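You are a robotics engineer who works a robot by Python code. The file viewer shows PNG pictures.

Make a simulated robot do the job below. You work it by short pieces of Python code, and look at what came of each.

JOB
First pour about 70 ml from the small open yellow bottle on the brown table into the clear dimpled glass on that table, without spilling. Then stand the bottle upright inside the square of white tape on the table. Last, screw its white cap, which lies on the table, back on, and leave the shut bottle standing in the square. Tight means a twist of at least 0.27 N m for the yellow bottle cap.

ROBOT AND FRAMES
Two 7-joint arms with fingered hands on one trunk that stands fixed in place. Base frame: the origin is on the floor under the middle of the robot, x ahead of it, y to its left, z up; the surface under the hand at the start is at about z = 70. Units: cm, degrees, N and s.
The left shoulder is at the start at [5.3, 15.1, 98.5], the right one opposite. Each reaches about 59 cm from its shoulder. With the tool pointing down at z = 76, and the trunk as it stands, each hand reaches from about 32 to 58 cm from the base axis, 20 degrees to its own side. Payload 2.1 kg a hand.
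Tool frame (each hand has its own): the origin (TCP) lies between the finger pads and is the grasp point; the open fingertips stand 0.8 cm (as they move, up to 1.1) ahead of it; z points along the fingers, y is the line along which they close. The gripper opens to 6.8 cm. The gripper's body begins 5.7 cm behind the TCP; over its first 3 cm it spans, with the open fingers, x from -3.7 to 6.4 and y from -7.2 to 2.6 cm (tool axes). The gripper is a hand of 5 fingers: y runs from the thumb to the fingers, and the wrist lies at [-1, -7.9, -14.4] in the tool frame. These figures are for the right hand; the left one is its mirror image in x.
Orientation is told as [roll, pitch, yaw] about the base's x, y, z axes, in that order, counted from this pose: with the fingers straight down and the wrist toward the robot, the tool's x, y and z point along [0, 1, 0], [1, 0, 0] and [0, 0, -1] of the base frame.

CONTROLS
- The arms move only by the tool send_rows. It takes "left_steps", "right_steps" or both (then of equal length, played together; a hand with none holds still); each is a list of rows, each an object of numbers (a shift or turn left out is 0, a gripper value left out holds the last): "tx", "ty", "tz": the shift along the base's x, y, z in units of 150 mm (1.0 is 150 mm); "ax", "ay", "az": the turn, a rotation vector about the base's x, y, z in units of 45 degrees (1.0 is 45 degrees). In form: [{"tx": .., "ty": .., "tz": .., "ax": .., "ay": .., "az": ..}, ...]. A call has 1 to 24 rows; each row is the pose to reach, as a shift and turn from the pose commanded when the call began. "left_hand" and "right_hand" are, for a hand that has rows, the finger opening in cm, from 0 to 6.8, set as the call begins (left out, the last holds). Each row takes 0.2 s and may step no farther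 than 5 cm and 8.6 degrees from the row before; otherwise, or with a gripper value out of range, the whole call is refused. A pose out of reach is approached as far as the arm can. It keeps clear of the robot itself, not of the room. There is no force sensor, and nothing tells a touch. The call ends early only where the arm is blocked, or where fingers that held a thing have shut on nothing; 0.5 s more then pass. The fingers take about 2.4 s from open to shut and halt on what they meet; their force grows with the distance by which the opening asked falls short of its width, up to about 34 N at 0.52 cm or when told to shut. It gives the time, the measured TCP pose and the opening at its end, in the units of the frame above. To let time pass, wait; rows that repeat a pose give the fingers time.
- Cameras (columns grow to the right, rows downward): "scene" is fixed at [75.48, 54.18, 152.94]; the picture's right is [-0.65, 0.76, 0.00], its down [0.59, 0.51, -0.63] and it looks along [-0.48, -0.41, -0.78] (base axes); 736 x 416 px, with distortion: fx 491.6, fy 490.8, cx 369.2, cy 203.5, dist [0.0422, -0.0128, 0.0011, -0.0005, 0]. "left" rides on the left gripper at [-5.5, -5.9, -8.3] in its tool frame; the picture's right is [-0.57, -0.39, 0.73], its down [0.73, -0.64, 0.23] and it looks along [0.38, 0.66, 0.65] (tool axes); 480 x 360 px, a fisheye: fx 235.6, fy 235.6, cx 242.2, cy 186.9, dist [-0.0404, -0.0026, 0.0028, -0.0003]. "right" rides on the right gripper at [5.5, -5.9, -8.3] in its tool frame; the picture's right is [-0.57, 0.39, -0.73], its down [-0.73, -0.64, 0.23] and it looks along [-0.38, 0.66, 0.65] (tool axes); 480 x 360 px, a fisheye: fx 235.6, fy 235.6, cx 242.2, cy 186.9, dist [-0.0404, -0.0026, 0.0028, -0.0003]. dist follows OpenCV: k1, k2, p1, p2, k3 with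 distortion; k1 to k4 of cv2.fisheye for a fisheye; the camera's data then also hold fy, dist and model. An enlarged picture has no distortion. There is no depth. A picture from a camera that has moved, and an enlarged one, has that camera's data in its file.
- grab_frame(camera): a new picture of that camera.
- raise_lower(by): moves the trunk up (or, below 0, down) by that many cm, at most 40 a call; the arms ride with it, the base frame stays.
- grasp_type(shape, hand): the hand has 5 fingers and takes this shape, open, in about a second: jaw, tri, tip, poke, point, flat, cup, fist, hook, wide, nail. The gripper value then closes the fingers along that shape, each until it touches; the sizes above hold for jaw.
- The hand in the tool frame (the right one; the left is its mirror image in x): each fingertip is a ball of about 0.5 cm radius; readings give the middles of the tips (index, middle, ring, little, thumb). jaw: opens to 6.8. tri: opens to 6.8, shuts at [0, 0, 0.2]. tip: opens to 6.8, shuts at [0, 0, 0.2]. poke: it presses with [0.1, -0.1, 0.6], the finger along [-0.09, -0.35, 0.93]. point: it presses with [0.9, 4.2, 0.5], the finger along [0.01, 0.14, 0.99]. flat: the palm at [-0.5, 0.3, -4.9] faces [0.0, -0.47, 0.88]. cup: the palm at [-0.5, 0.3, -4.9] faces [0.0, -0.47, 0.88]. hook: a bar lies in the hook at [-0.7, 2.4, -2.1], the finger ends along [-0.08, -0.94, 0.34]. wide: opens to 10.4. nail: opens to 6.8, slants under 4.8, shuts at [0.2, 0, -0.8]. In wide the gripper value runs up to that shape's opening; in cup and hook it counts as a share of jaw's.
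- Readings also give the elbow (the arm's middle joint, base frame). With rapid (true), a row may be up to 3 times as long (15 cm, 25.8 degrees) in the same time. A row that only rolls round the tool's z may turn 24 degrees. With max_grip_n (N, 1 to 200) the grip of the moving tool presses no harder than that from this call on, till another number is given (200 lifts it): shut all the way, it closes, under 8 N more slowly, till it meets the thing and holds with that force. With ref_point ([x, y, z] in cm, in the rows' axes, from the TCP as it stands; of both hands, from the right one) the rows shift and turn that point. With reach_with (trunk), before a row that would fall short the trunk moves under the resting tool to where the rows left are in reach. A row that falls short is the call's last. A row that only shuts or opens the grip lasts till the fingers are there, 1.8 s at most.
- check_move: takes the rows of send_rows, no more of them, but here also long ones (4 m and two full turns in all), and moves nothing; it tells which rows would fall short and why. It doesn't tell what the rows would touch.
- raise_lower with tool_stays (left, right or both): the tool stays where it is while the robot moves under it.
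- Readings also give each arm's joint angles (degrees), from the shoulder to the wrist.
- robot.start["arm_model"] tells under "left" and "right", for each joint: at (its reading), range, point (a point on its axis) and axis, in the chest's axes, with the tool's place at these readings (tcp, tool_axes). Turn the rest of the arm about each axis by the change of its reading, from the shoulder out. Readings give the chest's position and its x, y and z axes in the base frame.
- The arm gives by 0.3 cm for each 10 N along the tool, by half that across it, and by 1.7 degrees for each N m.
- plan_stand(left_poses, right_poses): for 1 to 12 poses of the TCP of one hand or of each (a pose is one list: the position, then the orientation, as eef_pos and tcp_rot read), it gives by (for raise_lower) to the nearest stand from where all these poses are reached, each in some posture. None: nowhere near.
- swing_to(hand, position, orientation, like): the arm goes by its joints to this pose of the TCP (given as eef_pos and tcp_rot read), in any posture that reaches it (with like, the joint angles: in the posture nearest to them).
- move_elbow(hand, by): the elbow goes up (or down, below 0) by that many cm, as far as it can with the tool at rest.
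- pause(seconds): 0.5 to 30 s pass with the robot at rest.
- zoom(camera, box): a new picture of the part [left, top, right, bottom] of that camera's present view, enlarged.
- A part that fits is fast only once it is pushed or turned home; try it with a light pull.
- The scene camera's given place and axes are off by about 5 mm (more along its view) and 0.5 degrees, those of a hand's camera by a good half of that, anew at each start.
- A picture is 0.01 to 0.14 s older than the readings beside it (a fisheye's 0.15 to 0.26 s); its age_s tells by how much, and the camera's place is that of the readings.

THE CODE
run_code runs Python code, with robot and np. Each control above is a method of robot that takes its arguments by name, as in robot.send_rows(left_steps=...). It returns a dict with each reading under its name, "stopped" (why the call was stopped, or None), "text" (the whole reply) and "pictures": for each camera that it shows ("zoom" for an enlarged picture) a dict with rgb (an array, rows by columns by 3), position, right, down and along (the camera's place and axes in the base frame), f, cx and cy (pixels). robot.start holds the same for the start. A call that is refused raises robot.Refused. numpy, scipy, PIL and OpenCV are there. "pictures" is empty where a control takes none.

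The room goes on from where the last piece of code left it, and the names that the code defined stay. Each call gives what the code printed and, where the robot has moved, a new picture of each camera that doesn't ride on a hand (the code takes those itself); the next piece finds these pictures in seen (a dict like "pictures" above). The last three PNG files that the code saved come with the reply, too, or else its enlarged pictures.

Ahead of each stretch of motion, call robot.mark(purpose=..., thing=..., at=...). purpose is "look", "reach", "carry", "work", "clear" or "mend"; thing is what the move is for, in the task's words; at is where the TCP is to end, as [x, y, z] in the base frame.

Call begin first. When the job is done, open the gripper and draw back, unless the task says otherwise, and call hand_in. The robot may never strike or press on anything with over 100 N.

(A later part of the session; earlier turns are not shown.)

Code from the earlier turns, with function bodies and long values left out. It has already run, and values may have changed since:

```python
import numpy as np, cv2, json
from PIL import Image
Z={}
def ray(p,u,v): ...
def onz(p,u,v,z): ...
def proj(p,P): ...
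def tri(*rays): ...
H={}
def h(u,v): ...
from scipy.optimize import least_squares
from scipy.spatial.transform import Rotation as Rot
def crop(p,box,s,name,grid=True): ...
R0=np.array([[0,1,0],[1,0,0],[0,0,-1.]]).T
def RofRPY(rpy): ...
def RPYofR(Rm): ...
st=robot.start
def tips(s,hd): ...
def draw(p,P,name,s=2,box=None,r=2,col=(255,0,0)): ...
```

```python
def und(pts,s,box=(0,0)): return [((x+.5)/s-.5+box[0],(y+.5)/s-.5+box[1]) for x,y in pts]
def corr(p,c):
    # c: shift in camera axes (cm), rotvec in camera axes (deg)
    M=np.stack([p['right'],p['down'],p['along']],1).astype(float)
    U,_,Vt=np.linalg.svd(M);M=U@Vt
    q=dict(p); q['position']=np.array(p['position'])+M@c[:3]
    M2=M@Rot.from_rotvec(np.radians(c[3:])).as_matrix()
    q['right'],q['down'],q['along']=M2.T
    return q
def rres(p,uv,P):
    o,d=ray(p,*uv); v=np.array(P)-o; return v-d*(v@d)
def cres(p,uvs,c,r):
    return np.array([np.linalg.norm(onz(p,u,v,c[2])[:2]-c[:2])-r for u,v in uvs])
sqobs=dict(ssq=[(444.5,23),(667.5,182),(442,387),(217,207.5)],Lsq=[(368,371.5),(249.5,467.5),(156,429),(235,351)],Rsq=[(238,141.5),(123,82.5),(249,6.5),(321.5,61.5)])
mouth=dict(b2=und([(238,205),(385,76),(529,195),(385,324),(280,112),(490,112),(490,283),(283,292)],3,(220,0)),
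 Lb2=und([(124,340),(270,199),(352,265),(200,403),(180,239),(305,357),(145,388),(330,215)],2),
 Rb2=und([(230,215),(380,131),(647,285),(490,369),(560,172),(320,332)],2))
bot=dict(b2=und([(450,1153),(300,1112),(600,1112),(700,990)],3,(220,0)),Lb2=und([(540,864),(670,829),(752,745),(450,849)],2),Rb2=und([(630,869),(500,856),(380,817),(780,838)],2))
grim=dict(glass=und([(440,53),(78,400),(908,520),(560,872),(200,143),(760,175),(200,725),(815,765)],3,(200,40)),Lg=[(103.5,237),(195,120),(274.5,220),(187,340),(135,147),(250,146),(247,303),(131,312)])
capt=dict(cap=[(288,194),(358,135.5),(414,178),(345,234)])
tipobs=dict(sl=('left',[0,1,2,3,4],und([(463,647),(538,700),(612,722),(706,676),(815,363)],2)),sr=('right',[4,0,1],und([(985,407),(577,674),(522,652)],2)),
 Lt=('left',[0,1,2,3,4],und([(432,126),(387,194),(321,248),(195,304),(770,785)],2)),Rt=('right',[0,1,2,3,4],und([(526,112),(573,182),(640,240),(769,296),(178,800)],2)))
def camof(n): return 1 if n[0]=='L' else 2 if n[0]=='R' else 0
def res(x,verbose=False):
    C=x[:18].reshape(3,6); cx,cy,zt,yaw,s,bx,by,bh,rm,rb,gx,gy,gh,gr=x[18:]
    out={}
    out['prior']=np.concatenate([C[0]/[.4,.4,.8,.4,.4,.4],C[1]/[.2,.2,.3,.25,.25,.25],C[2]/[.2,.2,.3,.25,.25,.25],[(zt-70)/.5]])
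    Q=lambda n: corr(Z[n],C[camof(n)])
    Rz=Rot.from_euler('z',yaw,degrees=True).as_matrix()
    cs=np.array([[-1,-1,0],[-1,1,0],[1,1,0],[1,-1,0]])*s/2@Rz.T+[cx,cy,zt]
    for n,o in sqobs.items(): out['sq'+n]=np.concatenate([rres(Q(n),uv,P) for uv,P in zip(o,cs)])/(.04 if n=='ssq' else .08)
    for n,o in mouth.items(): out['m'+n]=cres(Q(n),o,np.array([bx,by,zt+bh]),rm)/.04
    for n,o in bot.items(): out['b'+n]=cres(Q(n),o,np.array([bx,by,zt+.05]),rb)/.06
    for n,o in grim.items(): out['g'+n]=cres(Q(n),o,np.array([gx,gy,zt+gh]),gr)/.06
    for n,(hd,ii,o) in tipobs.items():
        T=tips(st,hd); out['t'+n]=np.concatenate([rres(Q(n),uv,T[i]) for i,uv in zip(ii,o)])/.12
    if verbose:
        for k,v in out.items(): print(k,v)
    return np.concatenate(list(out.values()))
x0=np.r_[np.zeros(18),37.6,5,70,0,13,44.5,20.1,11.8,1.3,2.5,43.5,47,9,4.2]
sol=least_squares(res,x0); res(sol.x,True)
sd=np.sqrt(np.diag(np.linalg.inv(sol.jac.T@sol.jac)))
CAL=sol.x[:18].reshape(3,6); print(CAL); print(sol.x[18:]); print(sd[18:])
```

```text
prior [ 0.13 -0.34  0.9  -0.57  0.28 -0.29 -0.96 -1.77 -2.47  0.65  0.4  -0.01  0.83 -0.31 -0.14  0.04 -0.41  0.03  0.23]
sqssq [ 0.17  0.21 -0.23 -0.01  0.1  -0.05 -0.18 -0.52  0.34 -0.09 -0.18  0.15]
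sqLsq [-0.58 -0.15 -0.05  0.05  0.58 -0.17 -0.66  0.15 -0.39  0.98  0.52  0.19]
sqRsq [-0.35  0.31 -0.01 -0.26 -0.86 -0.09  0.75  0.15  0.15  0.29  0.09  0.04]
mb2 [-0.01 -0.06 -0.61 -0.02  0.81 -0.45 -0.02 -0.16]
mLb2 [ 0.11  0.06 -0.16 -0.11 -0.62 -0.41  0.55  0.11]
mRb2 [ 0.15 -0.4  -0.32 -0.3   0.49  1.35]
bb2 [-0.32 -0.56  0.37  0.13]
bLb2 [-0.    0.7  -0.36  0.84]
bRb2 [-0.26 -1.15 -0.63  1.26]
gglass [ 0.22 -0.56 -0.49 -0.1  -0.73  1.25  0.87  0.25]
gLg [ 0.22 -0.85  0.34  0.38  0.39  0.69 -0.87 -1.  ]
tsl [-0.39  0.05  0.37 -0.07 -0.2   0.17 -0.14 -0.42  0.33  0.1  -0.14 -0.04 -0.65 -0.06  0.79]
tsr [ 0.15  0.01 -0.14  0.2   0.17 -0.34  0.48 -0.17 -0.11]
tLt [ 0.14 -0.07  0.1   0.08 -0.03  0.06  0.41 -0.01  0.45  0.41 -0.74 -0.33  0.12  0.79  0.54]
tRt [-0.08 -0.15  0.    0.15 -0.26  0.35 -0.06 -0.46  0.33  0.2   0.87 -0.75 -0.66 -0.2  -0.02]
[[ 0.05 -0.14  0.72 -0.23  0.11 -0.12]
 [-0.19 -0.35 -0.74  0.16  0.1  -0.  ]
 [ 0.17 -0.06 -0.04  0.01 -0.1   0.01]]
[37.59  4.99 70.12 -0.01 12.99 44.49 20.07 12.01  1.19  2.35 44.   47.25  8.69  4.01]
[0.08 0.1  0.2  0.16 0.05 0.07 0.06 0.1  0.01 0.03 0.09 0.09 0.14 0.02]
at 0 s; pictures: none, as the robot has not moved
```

```python
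ZT=70.1; B0=np.array([44.49,20.07,70.12]); G0=np.array([44.0,47.25,70.12]); SQ=np.array([37.59,4.99,70.12])
Q=lambda n: corr(Z[n],CAL[camof(n)])
def fitring(obs,base,h0,r0):
    s=least_squares(lambda x:np.concatenate([cres(Q(n),o,base+[0,0,x[0]],x[1]) for n,o in obs.items()]),[h0,r0]); return s.x,s.fun
print('mouth in',fitring(dict(b2=und([(265,200),(385,100),(503,198),(385,303)],3,(220,0))),B0,12,1))
print('ring',fitring(dict(b2=und([(227,275),(553,265),(390,409)],3,(220,0)),Rb2=und([(224,265),(678,330),(510,431)],2)),B0,11,1.3))
print('label top',fitring(dict(b2=und([(400,733),(250,692),(150,590),(550,697),(660,590)],3,(220,0)),Lb2=und([(330,657),(480,607),(580,500)],2),Rb2=und([(570,663),(400,637),(740,635)],2)),B0,7,2.4))
print('label bot',fitring(dict(b2=und([(430,989),(280,948),(600,937)],3,(220,0)),Lb2=und([(450,785),(600,737),(690,650)],2)),B0,3,2.4))
print('liq',fitring(dict(b2=und([(175,475),(240,396),(400,330),(560,355),(635,415)],3,(220,0)),Lb2=und([(216,530),(300,392),(480,324),(545,342)],2),Rb2=und([(163,400),(240,340),(430,285),(700,362),(790,430)],2)),B0,7,2.2))
print('liq bot',fitring(dict(b2=und([(450,1133),(300,1098),(600,1092)],3,(220,0)),Lb2=und([(540,852),(670,808),(735,742)],2),Rb2=und([(620,860),(480,845)],2)),B0,.3,2.2))
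# cap
s=least_squares(lambda x:np.r_[cres(Q('cap'),capt['cap'],x[:3],x[3])/.03,cres(Q('cap'),[(355,264.5),(320,258),(400,248)],np.r_[x[:2],70.12],x[3]+x[4])/.03,(x[4]-.03)/.03,rres(Q('Lsq'),(250.5,311.5),x[:3])/.1,rres(Q('Rsq'),(352.5,68),x[:3])/.1],[46,-6,71.3,1.4,0]);print('cap',s.x,s.fun)
def circ(c,r,n=90): 
    t=np.linspace(0,2*np.pi,n); return np.array(c)+np.stack([r*np.cos(t),r*np.sin(t),0*t],1)
prof=[(8.5,2.35),(9,2.35),(9.5,2.15),(10,1.7),(10.5,1.19)]
P=np.concatenate([circ(B0+[0,0,z],r) for z,r in prof])
draw(Q('b2'),P,'b2.png',3,[220,0,520,416],1);draw(Q('Lb2'),P,'Lb2.png',2,None,1)
```

```text
mouth in (array([11.99,  0.97]), array([ 0.01,  0.  , -0.02,  0.01]))
ring (array([10.96,  1.34]), array([ 0.01, -0.02,  0.01,  0.01, -0.01, -0.  ]))
label top (array([7.59, 2.4 ]), array([-0.  , -0.02, -0.01, -0.  , -0.04,  0.  ,  0.  , -0.01,  0.04, -0.03,  0.08]))
label bot (array([3.24, 2.41]), array([ 0.01, -0.02,  0.02, -0.  , -0.03,  0.01]))
liq (array([6.51, 2.24]), array([-0.01, -0.04, -0.04,  0.01,  0.01, -0.02,  0.02,  0.05, -0.  ,  0.03, -0.06,  0.07, -0.03, -0.  ]))
liq bot (array([0.36, 2.3 ]), array([-0.01,  0.03,  0.05, -0.01, -0.01, -0.04,  0.01, -0.01]))
cap [46.   -5.98 71.21  1.38  0.03] [ 0.03 -0.17  0.25 -0.22  0.06  0.27 -0.21  0.11  0.13  0.35 -0.18  0.18 -0.38  0.13]
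at 0 s; pictures: b2.png, Lb2.png
```

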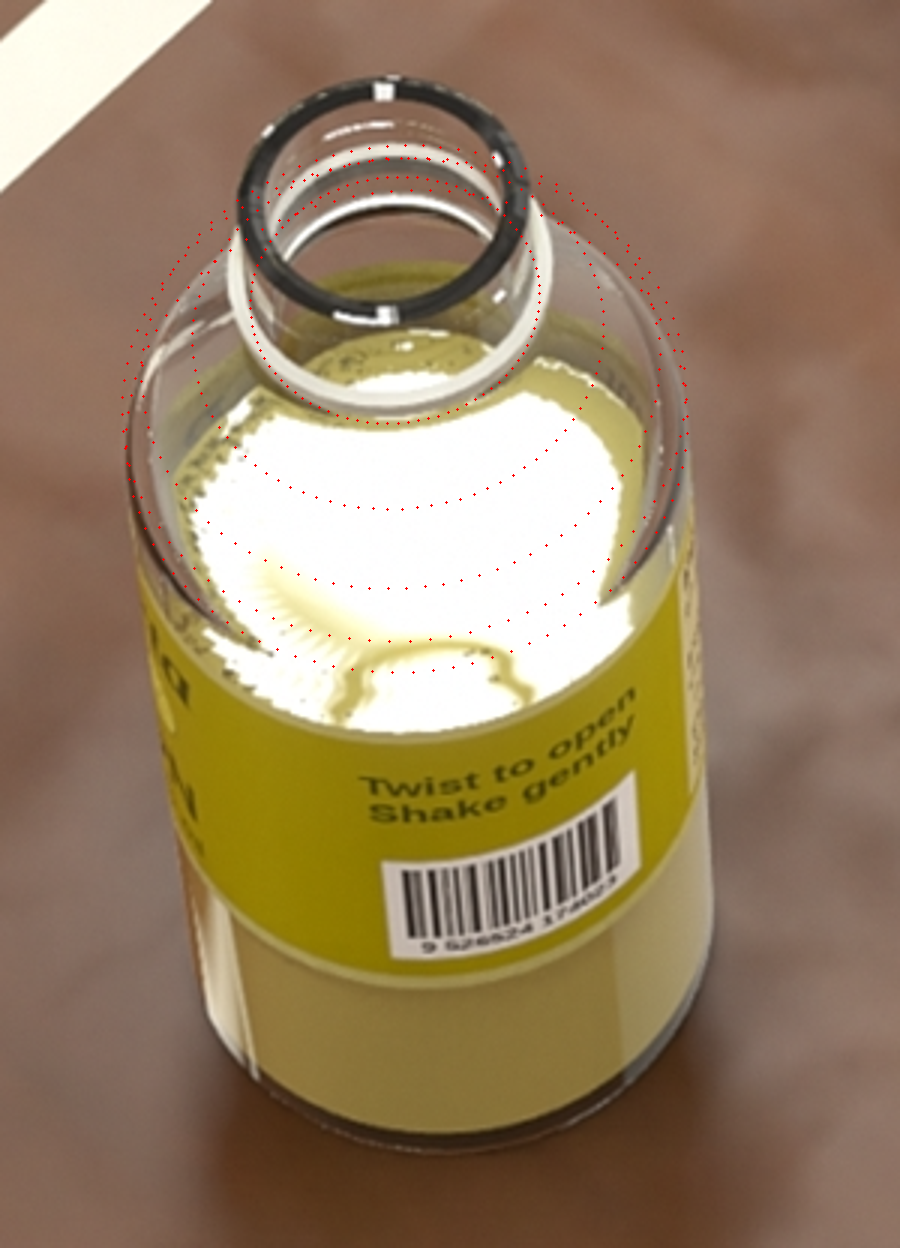

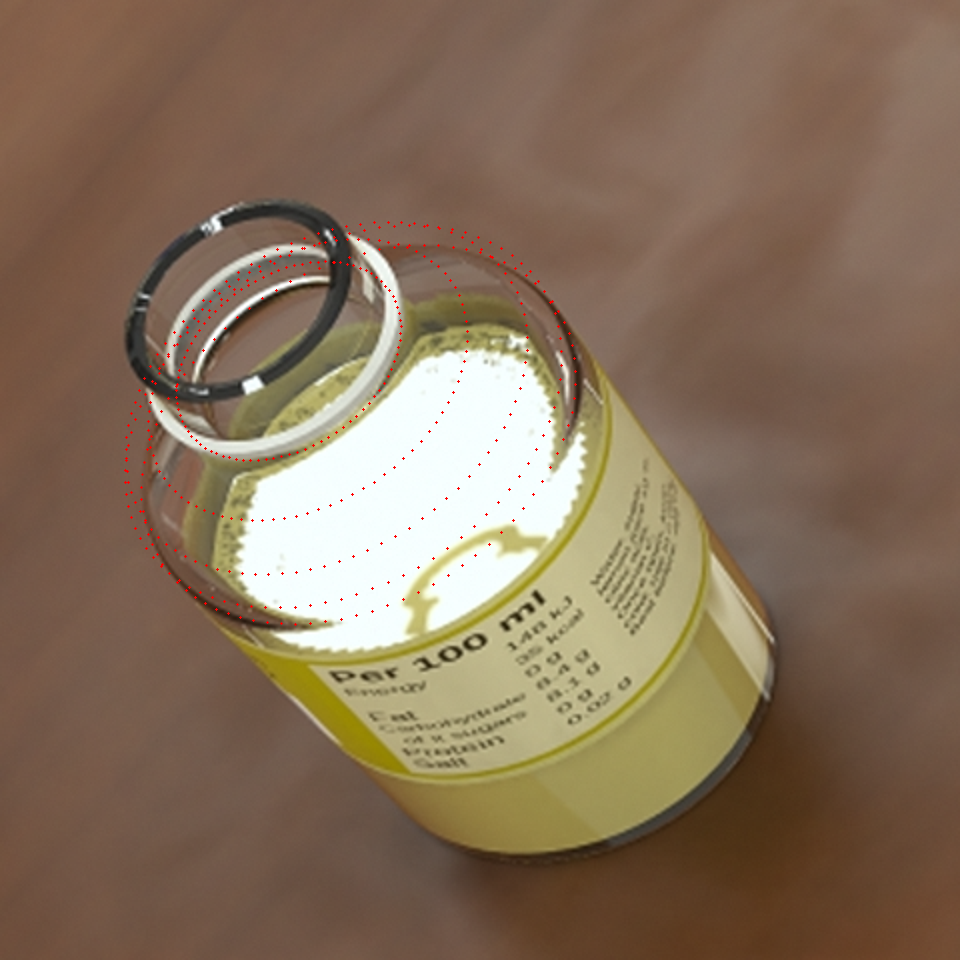

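```python
AM=robot.start['arm_model']
def fk(hd,q,s=None):
    s=s or st; m=AM[hd]
    Rm=np.eye(3);t=np.zeros(3);pts=[];axs=[]
    for i in range(7):
        p=np.array(m['point'][i]);a=np.array(m['axis'][i]);a=a/np.linalg.norm(a)
        pts.append(Rm@p+t);axs.append(Rm@a)
        Ri=Rot.from_rotvec(a*np.radians(q[i]-m['at'][i])).as_matrix()
        t=t+Rm@(p-Ri@p);Rm=Rm@Ri
    C=np.array(s['chest axes']).T;c=np.array(s['chest position'])
    return C@(Rm@np.array(m['tcp'])+t)+c, C@Rm@np.array(m['tool_axes']).T, np.array(pts)@C.T+c, np.array(axs)@C.T
for hd in ['left','right']:
    p,Rm,pts,axs=fk(hd,st[hd+'_joint angles']);print(p,RPYofR(Rm));print(pts)
Z['sl2']=robot.zoom(camera='scene',box=[420,0,640,145])['pictures']['zoom']
pts=fk('left',st['left_joint angles'])[2]
q=Q('sl2')
t=np.linspace(0,2*np.pi,40)
ring=lambda c,r: c+r*(np.outer(np.cos(t),q['right'])+np.outer(np.sin(t),q['down']))
draw(q,np.concatenate([pts,ring(pts[5],4),ring(pts[6],3),ring(pts[3],4),[H['left']['position']]]),'sl.png')
```

```text
[ 25.75  32.   107.83] [ 0.1  -0.16 -0.06]
[[  5.25   9.2   98.51]
 [  5.26  15.11  98.51]
 [  4.87  21.42 100.24]
 [  5.51  35.69 106.24]
 [  9.43  36.45 111.91]
 [ 17.78  32.97 122.2 ]
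 [ 21.11  32.98 117.82]]
[ 41.01  -0.5  108.36] [ 0.12 -0.21 -0.02]
[[  5.25  -9.14  98.51]
 [  5.25 -15.06  98.51]
 [ 11.42 -14.83 100.72]
 [ 25.1  -12.59 107.63]
 [ 29.26  -9.62 112.32]
 [ 33.03  -1.52 122.71]
 [ 36.35  -1.51 118.33]]
at 0 s; pictures: sl.png
```

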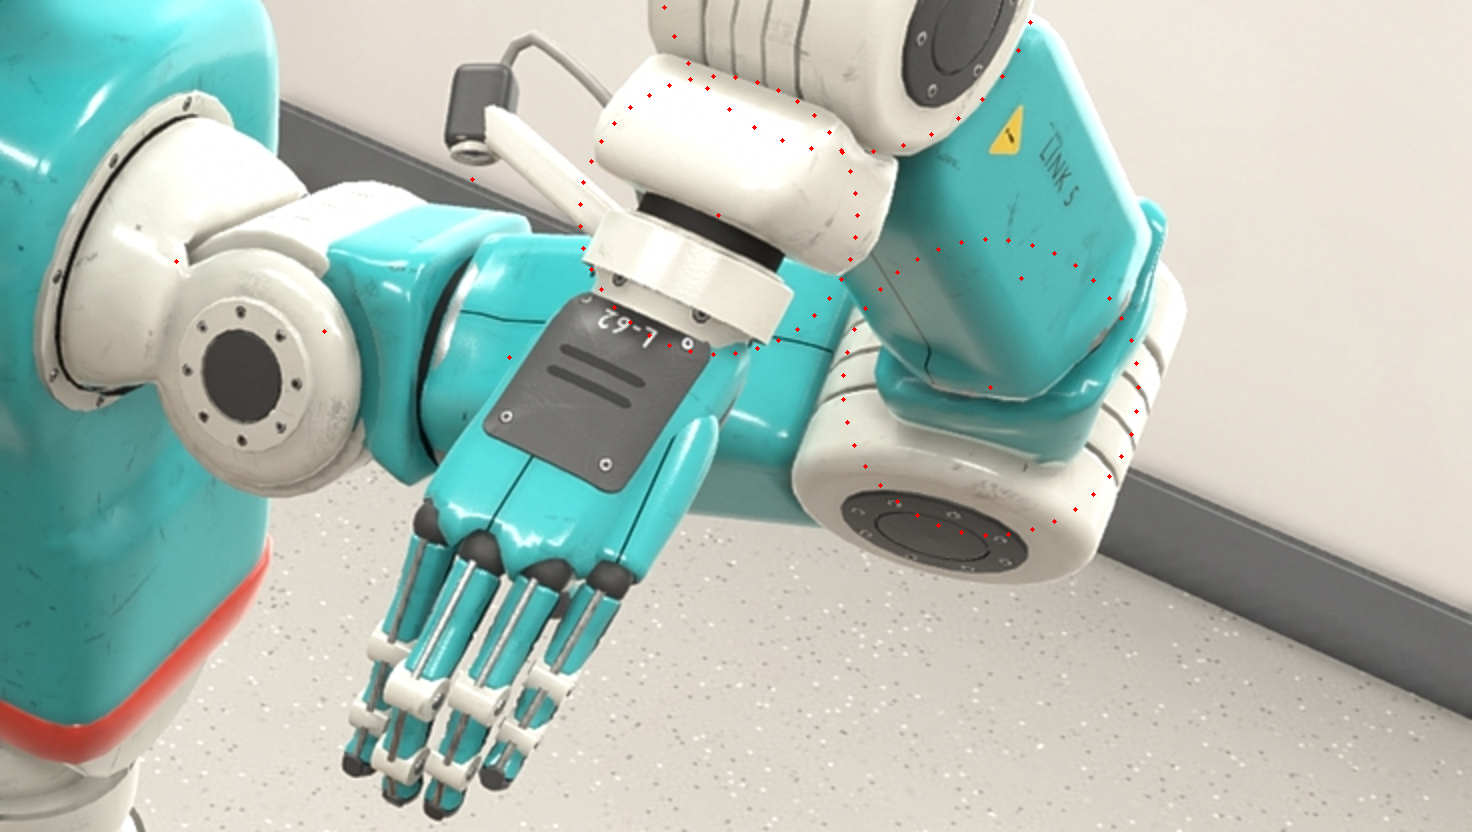

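```python
from scipy.spatial.transform import Slerp
def dirz(a): a=np.radians(a); return np.array([np.cos(a),np.sin(a),0.])
def rv(ax,deg): ax=np.array(ax,float); return Rot.from_rotvec(ax/np.linalg.norm(ax)*np.radians(deg)).as_matrix()
def Rside(psi,tilt=0):
    z=dirz(psi-37);y=dirz(psi+53);x=np.cross(y,z)
    return rv(y,tilt)@np.stack([x,y,z],1)
def ik(hd,p,Rm,q0,s=None):
    rg=np.array(AM[hd]['range']);q0=np.clip(q0,rg[:,0]+.01,rg[:,1]-.01)
    def f(q):
        pp,RR,_,_=fk(hd,q,s)
        return np.r_[pp-p,np.degrees(Rot.from_matrix(RR@Rm.T).as_rotvec())*.3,(q-q0)*.01]
    r=least_squares(f,q0,bounds=(rg[:,0],rg[:,1]));return r.x,np.linalg.norm(r.fun[:6])
def interp(p0,R_0,p1,R_1,n):
    sl=Slerp([0,1],Rot.from_matrix([R_0,R_1]))
    return [(np.array(p0)+(np.array(p1)-p0)*u,sl(u).as_matrix()) for u in np.arange(1,n+1)/n]
def follow(hd,poses,q,every=3):
    for i,(p,Rm) in enumerate(poses):
        q,e=ik(hd,p,Rm,q)
        if i%every==every-1 or i==len(poses)-1: print(i,p,np.round(q),round(e,2),'elbow',fk(hd,q)[2][3])
    return q
CMD={hd:(np.array(st[hd+'_eef_pos']),RofRPY(st[hd+'_tcp_rot'])) for hd in ['left','right']}
def rows(hd,poses):
    p0,R_0=CMD[hd];out=[]
    for p,Rm in poses:
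        d=(np.array(p)-p0)/15; a=np.degrees(Rot.from_matrix(Rm@R_0.T).as_rotvec())/45
        out.append(dict(tx=float(d[0]),ty=float(d[1]),tz=float(d[2]),ax=float(a[0]),ay=float(a[1]),az=float(a[2])))
    return out
for psi in [-30,-10]:
    print('psi',psi)
    Rg=Rside(psi);pg=B0+[0,0,6.3]
    ps=interp(*CMD['left'],pg-7*Rg[:,2]+[0,0,1],Rg,15)+interp(pg-7*Rg[:,2]+[0,0,1],Rg,pg,Rg,3)
    q=follow('left',ps,np.array(st['left_joint angles']),6)
    print(robot.check_move(left_steps=rows('left',ps))['text'])
    for nm,ps2,sg in [('sup',0,-1),('pro',30,1)]:
        d=dirz(ps2-90*sg);pp=G0-d*7+[0,0,12.5]
        print(nm)
        pz=interp(pg,Rg,pp,Rside(ps2),6)+[(pp,rv(dirz(ps2),sg*a)@Rside(ps2)) for a in np.linspace(16,96,6)]
        follow('left',pz,q,3)
        print(robot.check_move(left_steps=rows('left',ps[2::3]+pz))['text'])
    print('sq');follow('left',interp(pg,Rg,SQ+[0,0,6.3],Rside(-50),6),q,6)
```

```text
psi -30
5 [32.48 29.91 95.6 ] [ 15.  67.  38. 106.  94. -86.  30.] 0.0 elbow [ 7.96 35.87 91.79]
11 [38.66 27.64 83.48] [ 15.  35.  29.  89.  94. -66.  16.] 0.01 elbow [ 9.31 28.58 81.6 ]
17 [44.49 20.07 76.42] [ 26.  13.  24.  65.  97. -57.  -4.] 0.0 elbow [13.82 21.07 79.15]
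every row is in reach
left fingertips at the last pose, as now bent (base frame): [[47.9, 21.3, 76.8], [48.0, 21.3, 75.7], [47.9, 21.5, 74.6], [47.3, 22.6, 73.6], [40.8, 18.4, 76.4]]
sup
2 [44.25 30.16 79.52] [ 25.  21.  32.  67.  96. -51.   3.] 0.0 elbow [13.05 24.32 80.12]
5 [44.   40.25 82.62] [ 31.  31.  37.  57.  95. -46.   6.] 0.01 elbow [13.86 27.78 82.72]
8 [44.   40.25 82.62] [ 28.  29.  36.  60.  97. -43.  52.] 0.02 elbow [13.3  26.89 81.77]
11 [44.   40.25 82.62] [ 23.  27.  32.  69.  96. -38. 106.] 0.02 elbow [12.01 26.2  80.76]
left hand would fall short: row 18 (row 18: the arm is stretched; short by 0.2 cm and 292.0 degrees; another posture of the arm reaches the last pose; with reach_with the robot looks for a place from which the rows are in reach)
left fingertips at the last pose, as now bent (base frame): [[46.3, 40.3, 79.7], [46.4, 39.2, 79.8], [46.2, 38.1, 79.7], [45.1, 37.0, 79.3], [41.6, 40.5, 85.8]]
pro
2 [42.5  36.69 79.52] [ 22.  22.  39.  69.  95. -43.   5.] 0.0 elbow [11.65 24.94 79.91]
5 [40.5  53.31 82.62] [ 39.  38.  49.  38.  96. -29.  -8.] 0.06 elbow [14.81 30.17 85.65]
8 [40.5  53.31 82.62] [ 36.  39.  44.  47.  89. -26. -42.] 0.01 elbow [14.1  30.27 85.26]
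11 [40.5  53.31 82.62] [ 30.  40.  37.  56.  81. -20. -71.] 0.01 elbow [13.02 30.24 84.57]
every row is in reach
left fingertips at the last pose, as now bent (base frame): [[42.8, 53.9, 85.5], [42.4, 54.9, 85.6], [41.6, 55.7, 85.9], [40.2, 56.0, 86.6], [38.2, 52.4, 79.5]]
sq
5 [37.59  4.99 76.42] [ 12.   1.   8.  90.  89. -58.   4.] 0.0 elbow [ 8.87 16.03 76.83]
psi -10
5 [31.67 29.38 95.6 ] [ 14.  59.  45. 118.  83. -90.  39.] 0.01 elbow [ 8.03 34.71 88.94]
11 [37.03 26.59 83.48] [  7.  17.  39. 112.  72. -60.  29.] 0.01 elbow [ 6.57 23.09 78.06]
17 [44.49 20.07 76.42] [ 19.  -4.  32.  84.  79. -42.   2.] 0.0 elbow [11.46 14.93 77.41]
every row is in reach
left fingertips at the last pose, as now bent (base frame): [[47.3, 22.5, 76.8], [47.4, 22.4, 75.7], [47.2, 22.7, 74.6], [46.2, 23.4, 73.6], [41.6, 17.3, 76.4]]
sup
2 [44.25 30.16 79.52] [ 24.  11.  39.  78.  81. -46.  10.] 0.0 elbow [12.8  20.7  78.62]
5 [44.   40.25 82.62] [ 34.  28.  44.  57.  86. -51.   6.] 0.02 elbow [14.89 26.85 82.6 ]
8 [44.   40.25 82.62] [ 33.  24.  46.  60.  85. -50.  52.] 0.02 elbow [14.74 25.55 81.63]
11 [44.   40.25 82.62] [ 31.  18.  46.  69.  80. -50. 105.] 0.02 elbow [14.41 23.7  80.46]
left hand would fall short: row 18 (row 18: the arm is stretched; short by 0.3 cm and 286.0 degrees; another posture of the arm reaches the last pose; with reach_with the robot looks for a place from which the rows are in reach)
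left fingertips at the last pose, as now bent (base frame): [[46.3, 40.3, 79.7], [46.4, 39.2, 79.8], [46.2, 38.1, 79.7], [45.1, 37.0, 79.3], [41.6, 40.5, 85.8]]
pro
2 [42.5  36.69 79.52] [ 23.  12.  46.  79.  78. -38.  11.] 0.0 elbow [12.21 21.31 78.59]
5 [40.5  53.31 82.62] [ 42.  36.  56.  39.  86. -32.  -8.] 0.07 elbow [15.47 29.77 85.69]
8 [40.5  53.31 82.62] [ 39.  37.  50.  47.  82. -30. -42.] 0.01 elbow [14.84 29.8  85.25]
11 [40.5  53.31 82.62] [ 33.  37.  42.  56.  76. -24. -73.] 0.01 elbow [13.79 29.64 84.37]
every row is in reach
left fingertips at the last pose, as now bent (base frame): [[42.8, 53.9, 85.5], [42.4, 54.9, 85.6], [41.6, 55.7, 85.9], [40.2, 56.0, 86.6], [38.2, 52.4, 79.5]]
sq
5 [37.59  4.99 76.42] [ 13.  -5.  15.  90.  83. -65.   3.] 0.0 elbow [ 9.29 13.92 76.92]
at 0 s; pictures: scene
```

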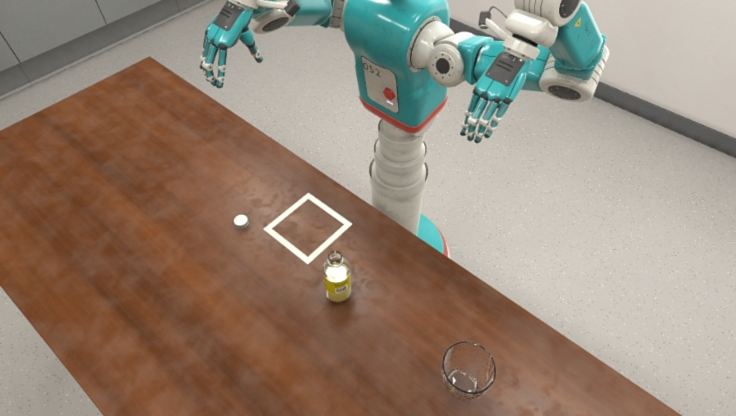

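```python
LOG=[]
def show(r,hd=None):
    print('t',r['clock'],'stopped',r['stopped'],'chest',r['chest position'])
    for h_ in ([hd] if hd else ['left','right']):
        Rm=RofRPY(r[h_+'_tcp_rot'])
        print(h_,r[h_+'_eef_pos'],'err',np.array(r[h_+'_eef_pos'])-CMD[h_][0],'rerr',np.degrees(Rot.from_matrix(Rm@CMD[h_][1].T).as_rotvec()),'w',r[h_+'_gripper_width'],'\n q',r[h_+'_joint angles'],'elbow',r[h_+'_elbow'],'\n tips',r[h_+'_fingertips'])
    print(r['text'].split('\n')[0] if not r['text'].startswith('clock') else '',r['text'].split('\n')[-1])
def steps(hd,poses):
    pr=CMD[hd];o=[]
    for p,Rm in poses:
        o.append((np.linalg.norm(p-pr[0]),np.degrees(Rot.from_matrix(Rm@pr[1].T).magnitude())));pr=(p,Rm)
    return np.array(o)
def go(left=None,right=None,quiet=False,**kw):
    global last
    a={}
    if left: a['left_steps']=rows('left',left)
    if right: a['right_steps']=rows('right',right)
    r=robot.send_rows(**a,**kw)
    if left: CMD['left']=(np.array(left[-1][0]),left[-1][1])
    if right: CMD['right']=(np.array(right[-1][0]),right[-1][1])
    last=r;LOG.append({k:v for k,v in r.items() if k!='pictures'})
    if not quiet: show(r,None if (left and right) else 'left' if left else 'right')
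    if r['stopped']: print('STOPPED',r['text'])
    return r
def ease(n,a=.25):
    u=(np.arange(n)+.5)/n; v=np.minimum(1,np.minimum(u,1-u)/a); s=np.cumsum(v); return s/s[-1]
def bez(P,u):
    P=[np.array(p,float) for p in P]
    while len(P)>1: P=[(1-u)*a+u*b for a,b in zip(P,P[1:])]
    return P[0]
def path(hd,ctrl,R1,n,a=.25,rend=1.,start=None):
    p0,R_0=start or CMD[hd]; sl=Slerp([0,1],Rot.from_matrix([R_0,R1]))
    return [(bez([p0]+list(ctrl),u),sl(min(1,u/rend)).as_matrix()) for u in ease(n,a)]
Rg=Rside(-20); pg=B0+[0,0,6.3]+0.1*Rg[:,2]
pre=pg-6.5*Rg[:,2]+[0,0,1.2]
ps=path('left',[[33,31,95],pre-4*Rg[:,2]+[0,0,3],pre],Rg,16,a=.2)
print(steps('left',ps).max(0)); ck=robot.check_move(left_steps=rows('left',ps))['text'];print(ck)
if ck.startswith('every'):
    robot.mark(purpose='reach',thing='yellow bottle',at=[float(v) for v in pg])
    r=go(left=ps); print(r['text'])
    H['l1']=robot.grab_frame(camera='left')['pictures']['left']
    q=corr(H['l1'],CAL[1])
    draw(q,np.concatenate([circ(B0+[0,0,z],r_,40) for z,r_ in [(0,2.35),(12,1.19),(7.59,2.4)]]),'l.png',2,None,1)
```

```text
[3.39 7.38]
every row is in reach
left fingertips at the last pose, as now bent (base frame): [[44.1, 27.3, 78.0], [44.3, 27.3, 76.9], [44.1, 27.5, 75.8], [43.3, 28.4, 74.8], [37.6, 23.2, 77.6]]
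t 4.3 stopped None chest [3.82, 0.03, 98.72]
left [40.79, 25.34, 77.77] err [-0.21 -0.1   0.15] rerr [ 0.08  0.05 -0.1 ] w 6.78 
 q [15.2, 11.4, 35.6, 82.6, 92.4, -56.5, 5.2] elbow [9.73, 21.1, 77.83] 
 tips [[-0.46, 3.79, 0.15], [0.71, 3.87, 0.32], [1.77, 3.93, -0.05], [2.77, 3.73, -1.23], [-0.01, -3.92, 0.02]]
 chest axes: [[0.988, -0.0002, -0.1544], [0.0, 1.0, -0.0013], [0.1544, 0.0013, 0.988]]
clock: 4.3
left_eef_pos: [40.79, 25.34, 77.77]
left_tcp_rot: [-89.9, 0.0, 32.9]
left_gripper_width: 6.78
left_shape: jaw
left_fingertips: [[-0.46, 3.79, 0.15], [0.71, 3.87, 0.32], [1.77, 3.93, -0.05], [2.77, 3.73, -1.23], [-0.01, -3.92, 0.02]]
left_joint angles: [15.2, 11.4, 35.6, 82.6, 92.4, -56.5, 5.2]
left_elbow: [9.73, 21.1, 77.83]
right_eef_pos: [41.59, -0.34, 108.16]
right_tcp_rot: [-0.1, 0.1, 0.0]
right_gripper_width: 6.8
right_shape: jaw
right_fingertips: [[0.43, 3.82, 0.17], [-0.75, 3.95, 0.29], [-1.82, 3.89, -0.05], [-2.71, 3.71, -1.2], [-0.02, -3.96, 0.13]]
right_joint angles: [118.5, -2.2, -42.8, 57.3, 45.4, -115.9, 41.2]
right_elbow: [25.02, -12.41, 107.58]
left joints allow a turn about the tool's z of: [50.0, -130.0]
trunk travel left (down, up): [-22.7, 67.7]
chest position: [3.82, 0.03, 98.72]
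chest axes: [[0.988, -0.0002, -0.1544], [0.0, 1.0, -0.0013], [0.1544, 0.0013, 0.988]]
at 4 s; pictures: scene, l.png
```

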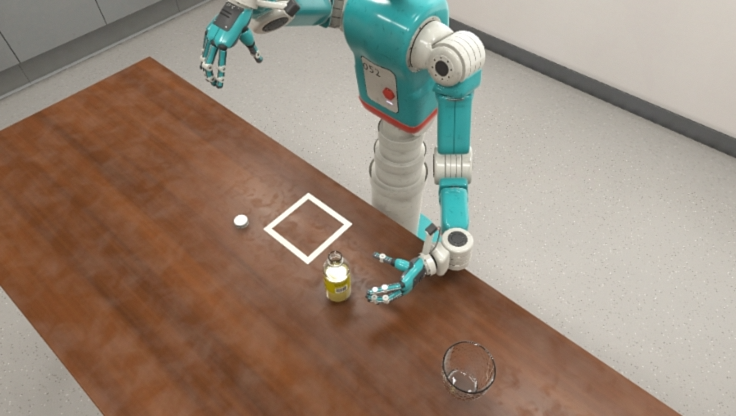

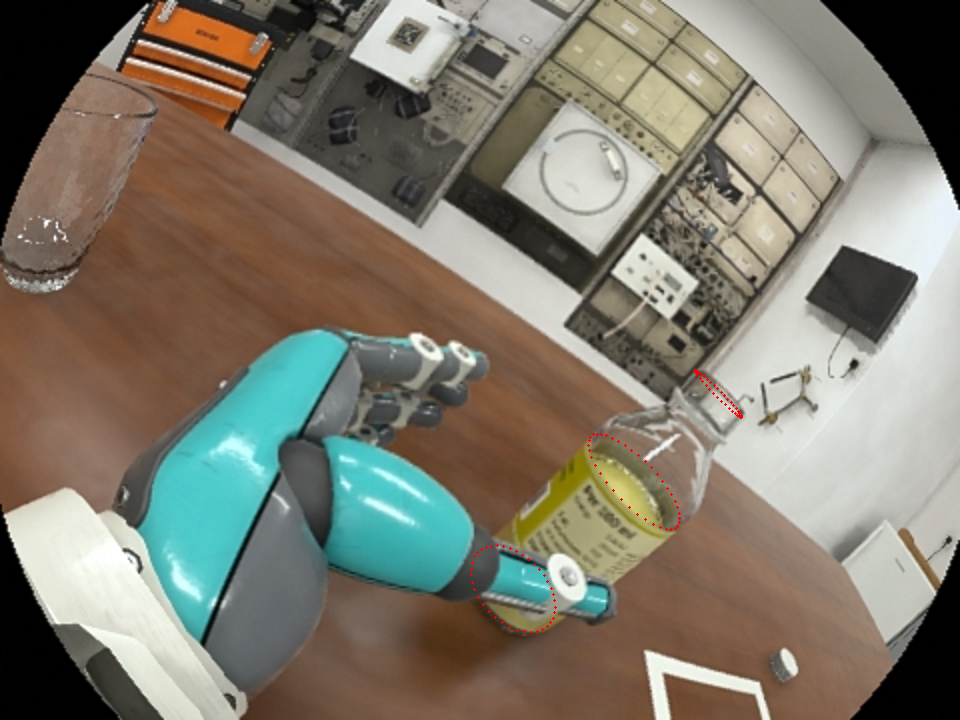

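```python
CI=dict(scene=0,left=1,right=2)
def zoomP(cam,P,m=3):
    f=corr(robot.grab_frame(camera=cam)['pictures'][cam],CAL[CI[cam]])
    uv=proj(f,P);hh,ww=f['rgb'].shape[:2]
    b=[max(0,uv[:,0].min()-m),max(0,uv[:,1].min()-m),min(ww,uv[:,0].max()+m),min(hh,uv[:,1].max()+m)]
    z=robot.zoom(camera=cam,box=[int(round(v)) for v in b])['pictures']['zoom']
    q=corr(z,CAL[CI[cam]]);q['raw']=z;return q
def rect(p,base,xr,zr,name=None,s=80,up=(0,0,1),ex=None,P=None,grid=True):
    up=np.array(up,float)
    if ex is None:
        ex=np.cross(base-p['position'],up);ex/=np.linalg.norm(ex)
    xs=np.arange(xr[0],xr[1],1/s);zs=np.arange(zr[1],zr[0],-1/s)
    X,Zz=np.meshgrid(xs,zs);W=base+X.reshape(-1,1)*ex+Zz.reshape(-1,1)*up
    uv=proj(p,W).astype(np.float32).reshape(*X.shape,2)
    a=cv2.remap(p['rgb'],uv[...,0],uv[...,1],cv2.INTER_CUBIC)
    if grid:
        for x in np.arange(np.ceil(xr[0]),xr[1]):
            u=int(round((x-xr[0])*s));cv2.putText(a,'%d'%x,(u-5,14),0,.45,(0,255,255),1)
            for z in np.arange(np.ceil(zr[0]),zr[1]):
                v=int(round((zr[1]-z)*s));cv2.drawMarker(a,(u,v),(0,255,255),0,5,1)
        for z in np.arange(np.ceil(zr[0]),zr[1]): cv2.putText(a,'%d'%z,(2,int((zr[1]-z)*s)+4),0,.45,(0,255,255),1)
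    if P is not None:
        n=np.cross(ex,up);o=p['position']
        for w in P:
            d=w-o;w2=o+d*((base-o)@n)/(d@n)-base
            cv2.circle(a,(int(round((w2@ex-xr[0])*s)),int(round((zr[1]-w2@up)*s))),1,(255,0,0),-1)
    if name: Image.fromarray(a).save(name)
    return a
zb=zoomP('left',np.r_[circ(B0+[0,0,12],1.4),circ(B0+[0,0,6],2.5)])
zg=zoomP('left',np.r_[circ(G0+[0,0,5],3.9),circ(G0,2.7)],1)
rect(zb,B0,(-3.2,3.2),(5,12.8),'zb.png',120,P=np.r_[circ(B0+[0,0,6.51],2.22),circ(B0+[0,0,7.59],2.4),circ(B0+[0,0,12],1.19)])
rect(zg,G0,(-5,5),(-2,10),'zg.png',80,P=np.r_[circ(G0+[0,0,8.69],4.01),circ(G0,2.5)])
zb2=zoomP('left',np.r_[circ(B0+[0,0,3.5],2.5),circ(B0,2.5)])
a=rect(zb2,B0,(-3.2,3.2),(-2.8,5),'zb2.png',120,P=np.r_[circ(B0+[0,0,0.36],2.22),circ(B0,2.35)])
```

```text
at 4 s; pictures: zb.png, zg.png, zb2.png
```

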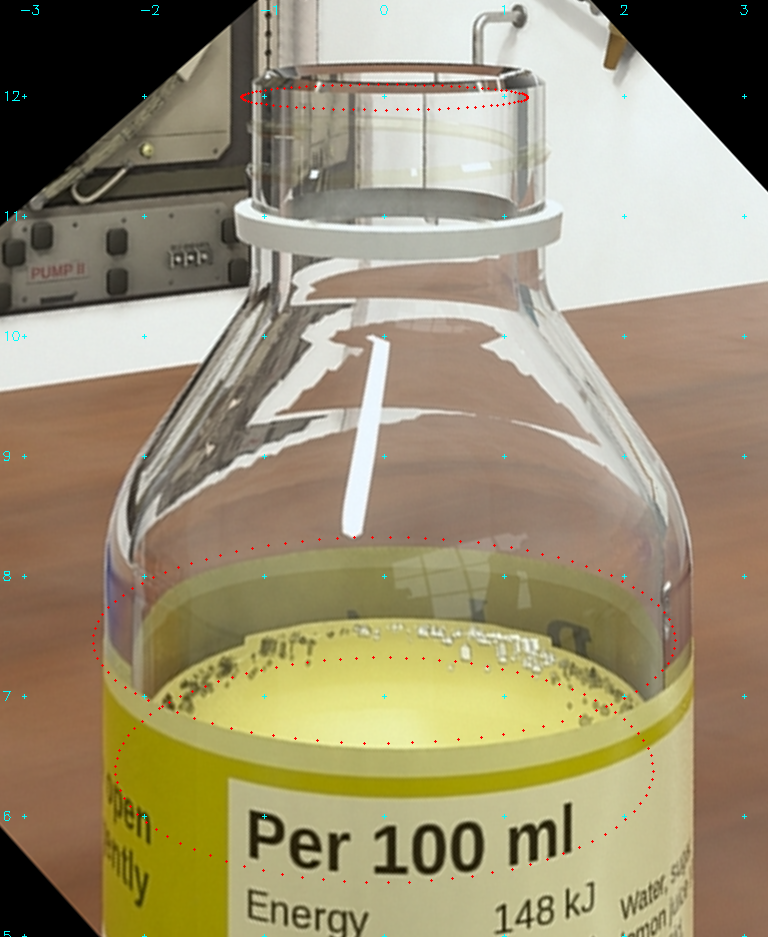

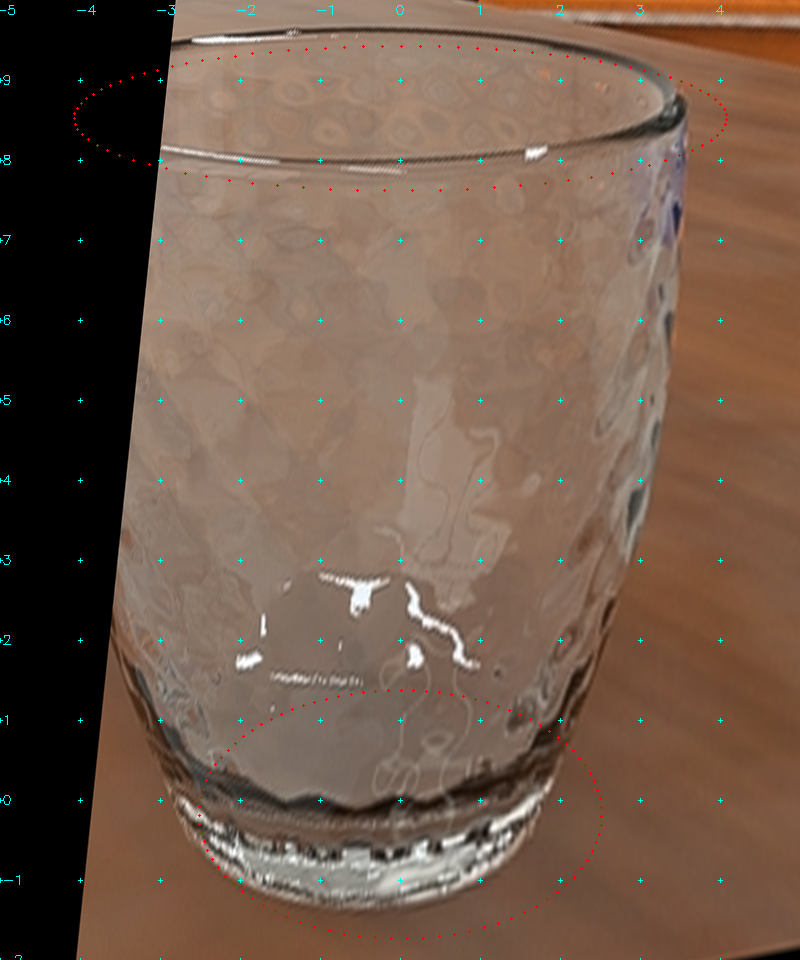

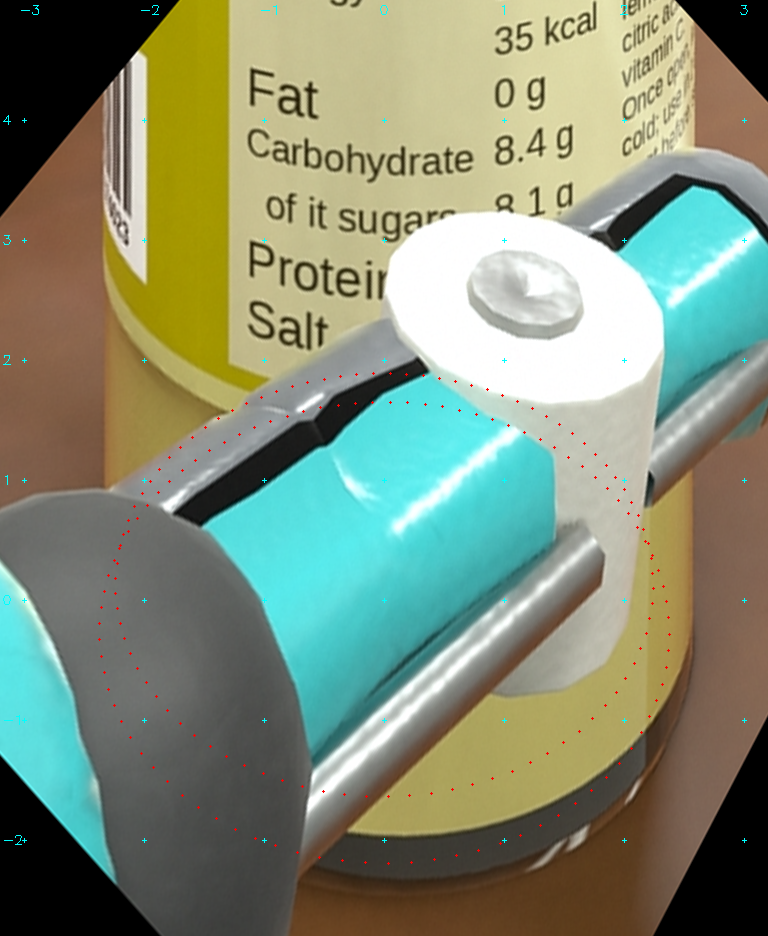

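```python
def unrect(p,base,xr,zr,s,pts,up=(0,0,1),ex=None):
    up=np.array(up,float)
    if ex is None: ex=np.cross(base-p['position'],up);ex/=np.linalg.norm(ex)
    return [tuple(proj(p,base+(xr[0]+u/s)*ex+(zr[1]-v/s)*up)[0]) for u,v in pts]
Z['Mb']=zb['raw'];Z['Mg']=zg['raw'];Z['Mb2']=zb2['raw']
ub=lambda pts:unrect(zb,B0,(-3.2,3.2),(5,12.8),120,pts)
ub2=lambda pts:unrect(zb2,B0,(-3.2,3.2),(-2.8,5),120,pts)
ug=lambda pts:unrect(zg,G0,(-5,5),(-2,10),80,pts)
O=dict(mouth=dict(mouth),bot=dict(bot),grim=dict(grim))
O['mouth']['Mb']=ub([(254,77),(543,82),(398,64),(398,92)])
O['bot']['Mb2']=ub2([(398,895),(560,864),(660,770)])
O['grim']['Mg']=ug([(400,28),(687,105),(400,161),(600,50),(200,40),(250,158)])
O['ltop']=dict(b2=und([(400,733),(250,692),(150,590),(550,697),(660,590)],3,(220,0)),Lb2=und([(330,657),(480,607),(580,500)],2),Mb=ub([(398,748),(230,730),(600,720),(140,695),(670,678)]))
O['lbot']=dict(b2=und([(450,1133),(300,1098),(600,1092)],3,(220,0)),Lb2=und([(540,852),(670,808),(735,742)],2),Mb2=ub2([(398,835),(560,797),(640,737)]))
sil=dict(Mb=ub([(103,800),(694,800),(103,680),(694,680)]),Mb2=ub2([(105,400),(694,600)]),b2=und([(138,580),(177,850),(706,780),(696,560)],3,(220,0)))
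liqM=ub([(398,617),(250,632),(560,638),(160,690),(645,685)])
C0=np.array([46.0,-5.98,70.12])
z1=zoomP('left',np.r_[circ(C0,2),circ(C0+[0,0,1.3],2)]);Z['Mc']=z1['raw']
z2=zoomP('left',np.array([[44.1,11.5,70.1],[44.1,-1.5,70.1],[42,9,70.1]]));Z['Msq']=z2['raw']
draw(z1,np.r_[circ(C0,1.4),circ(C0+[0,0,1.09],1.38)],'a.png',2,None,1)
draw(z2,np.array([[44.085,11.485,70.12],[44.085,-1.505,70.12]]),'b.png',2,None,1)
z3=zoomP('scene',np.r_[tips(last,'left'),[B0,B0+[0,0,13]]],12);Z['sl3']=z3['raw'];st1=last
draw(z3,tips(last,'left'),'c.png')
```

```text
at 4 s; pictures: a.png, b.png, c.png
```

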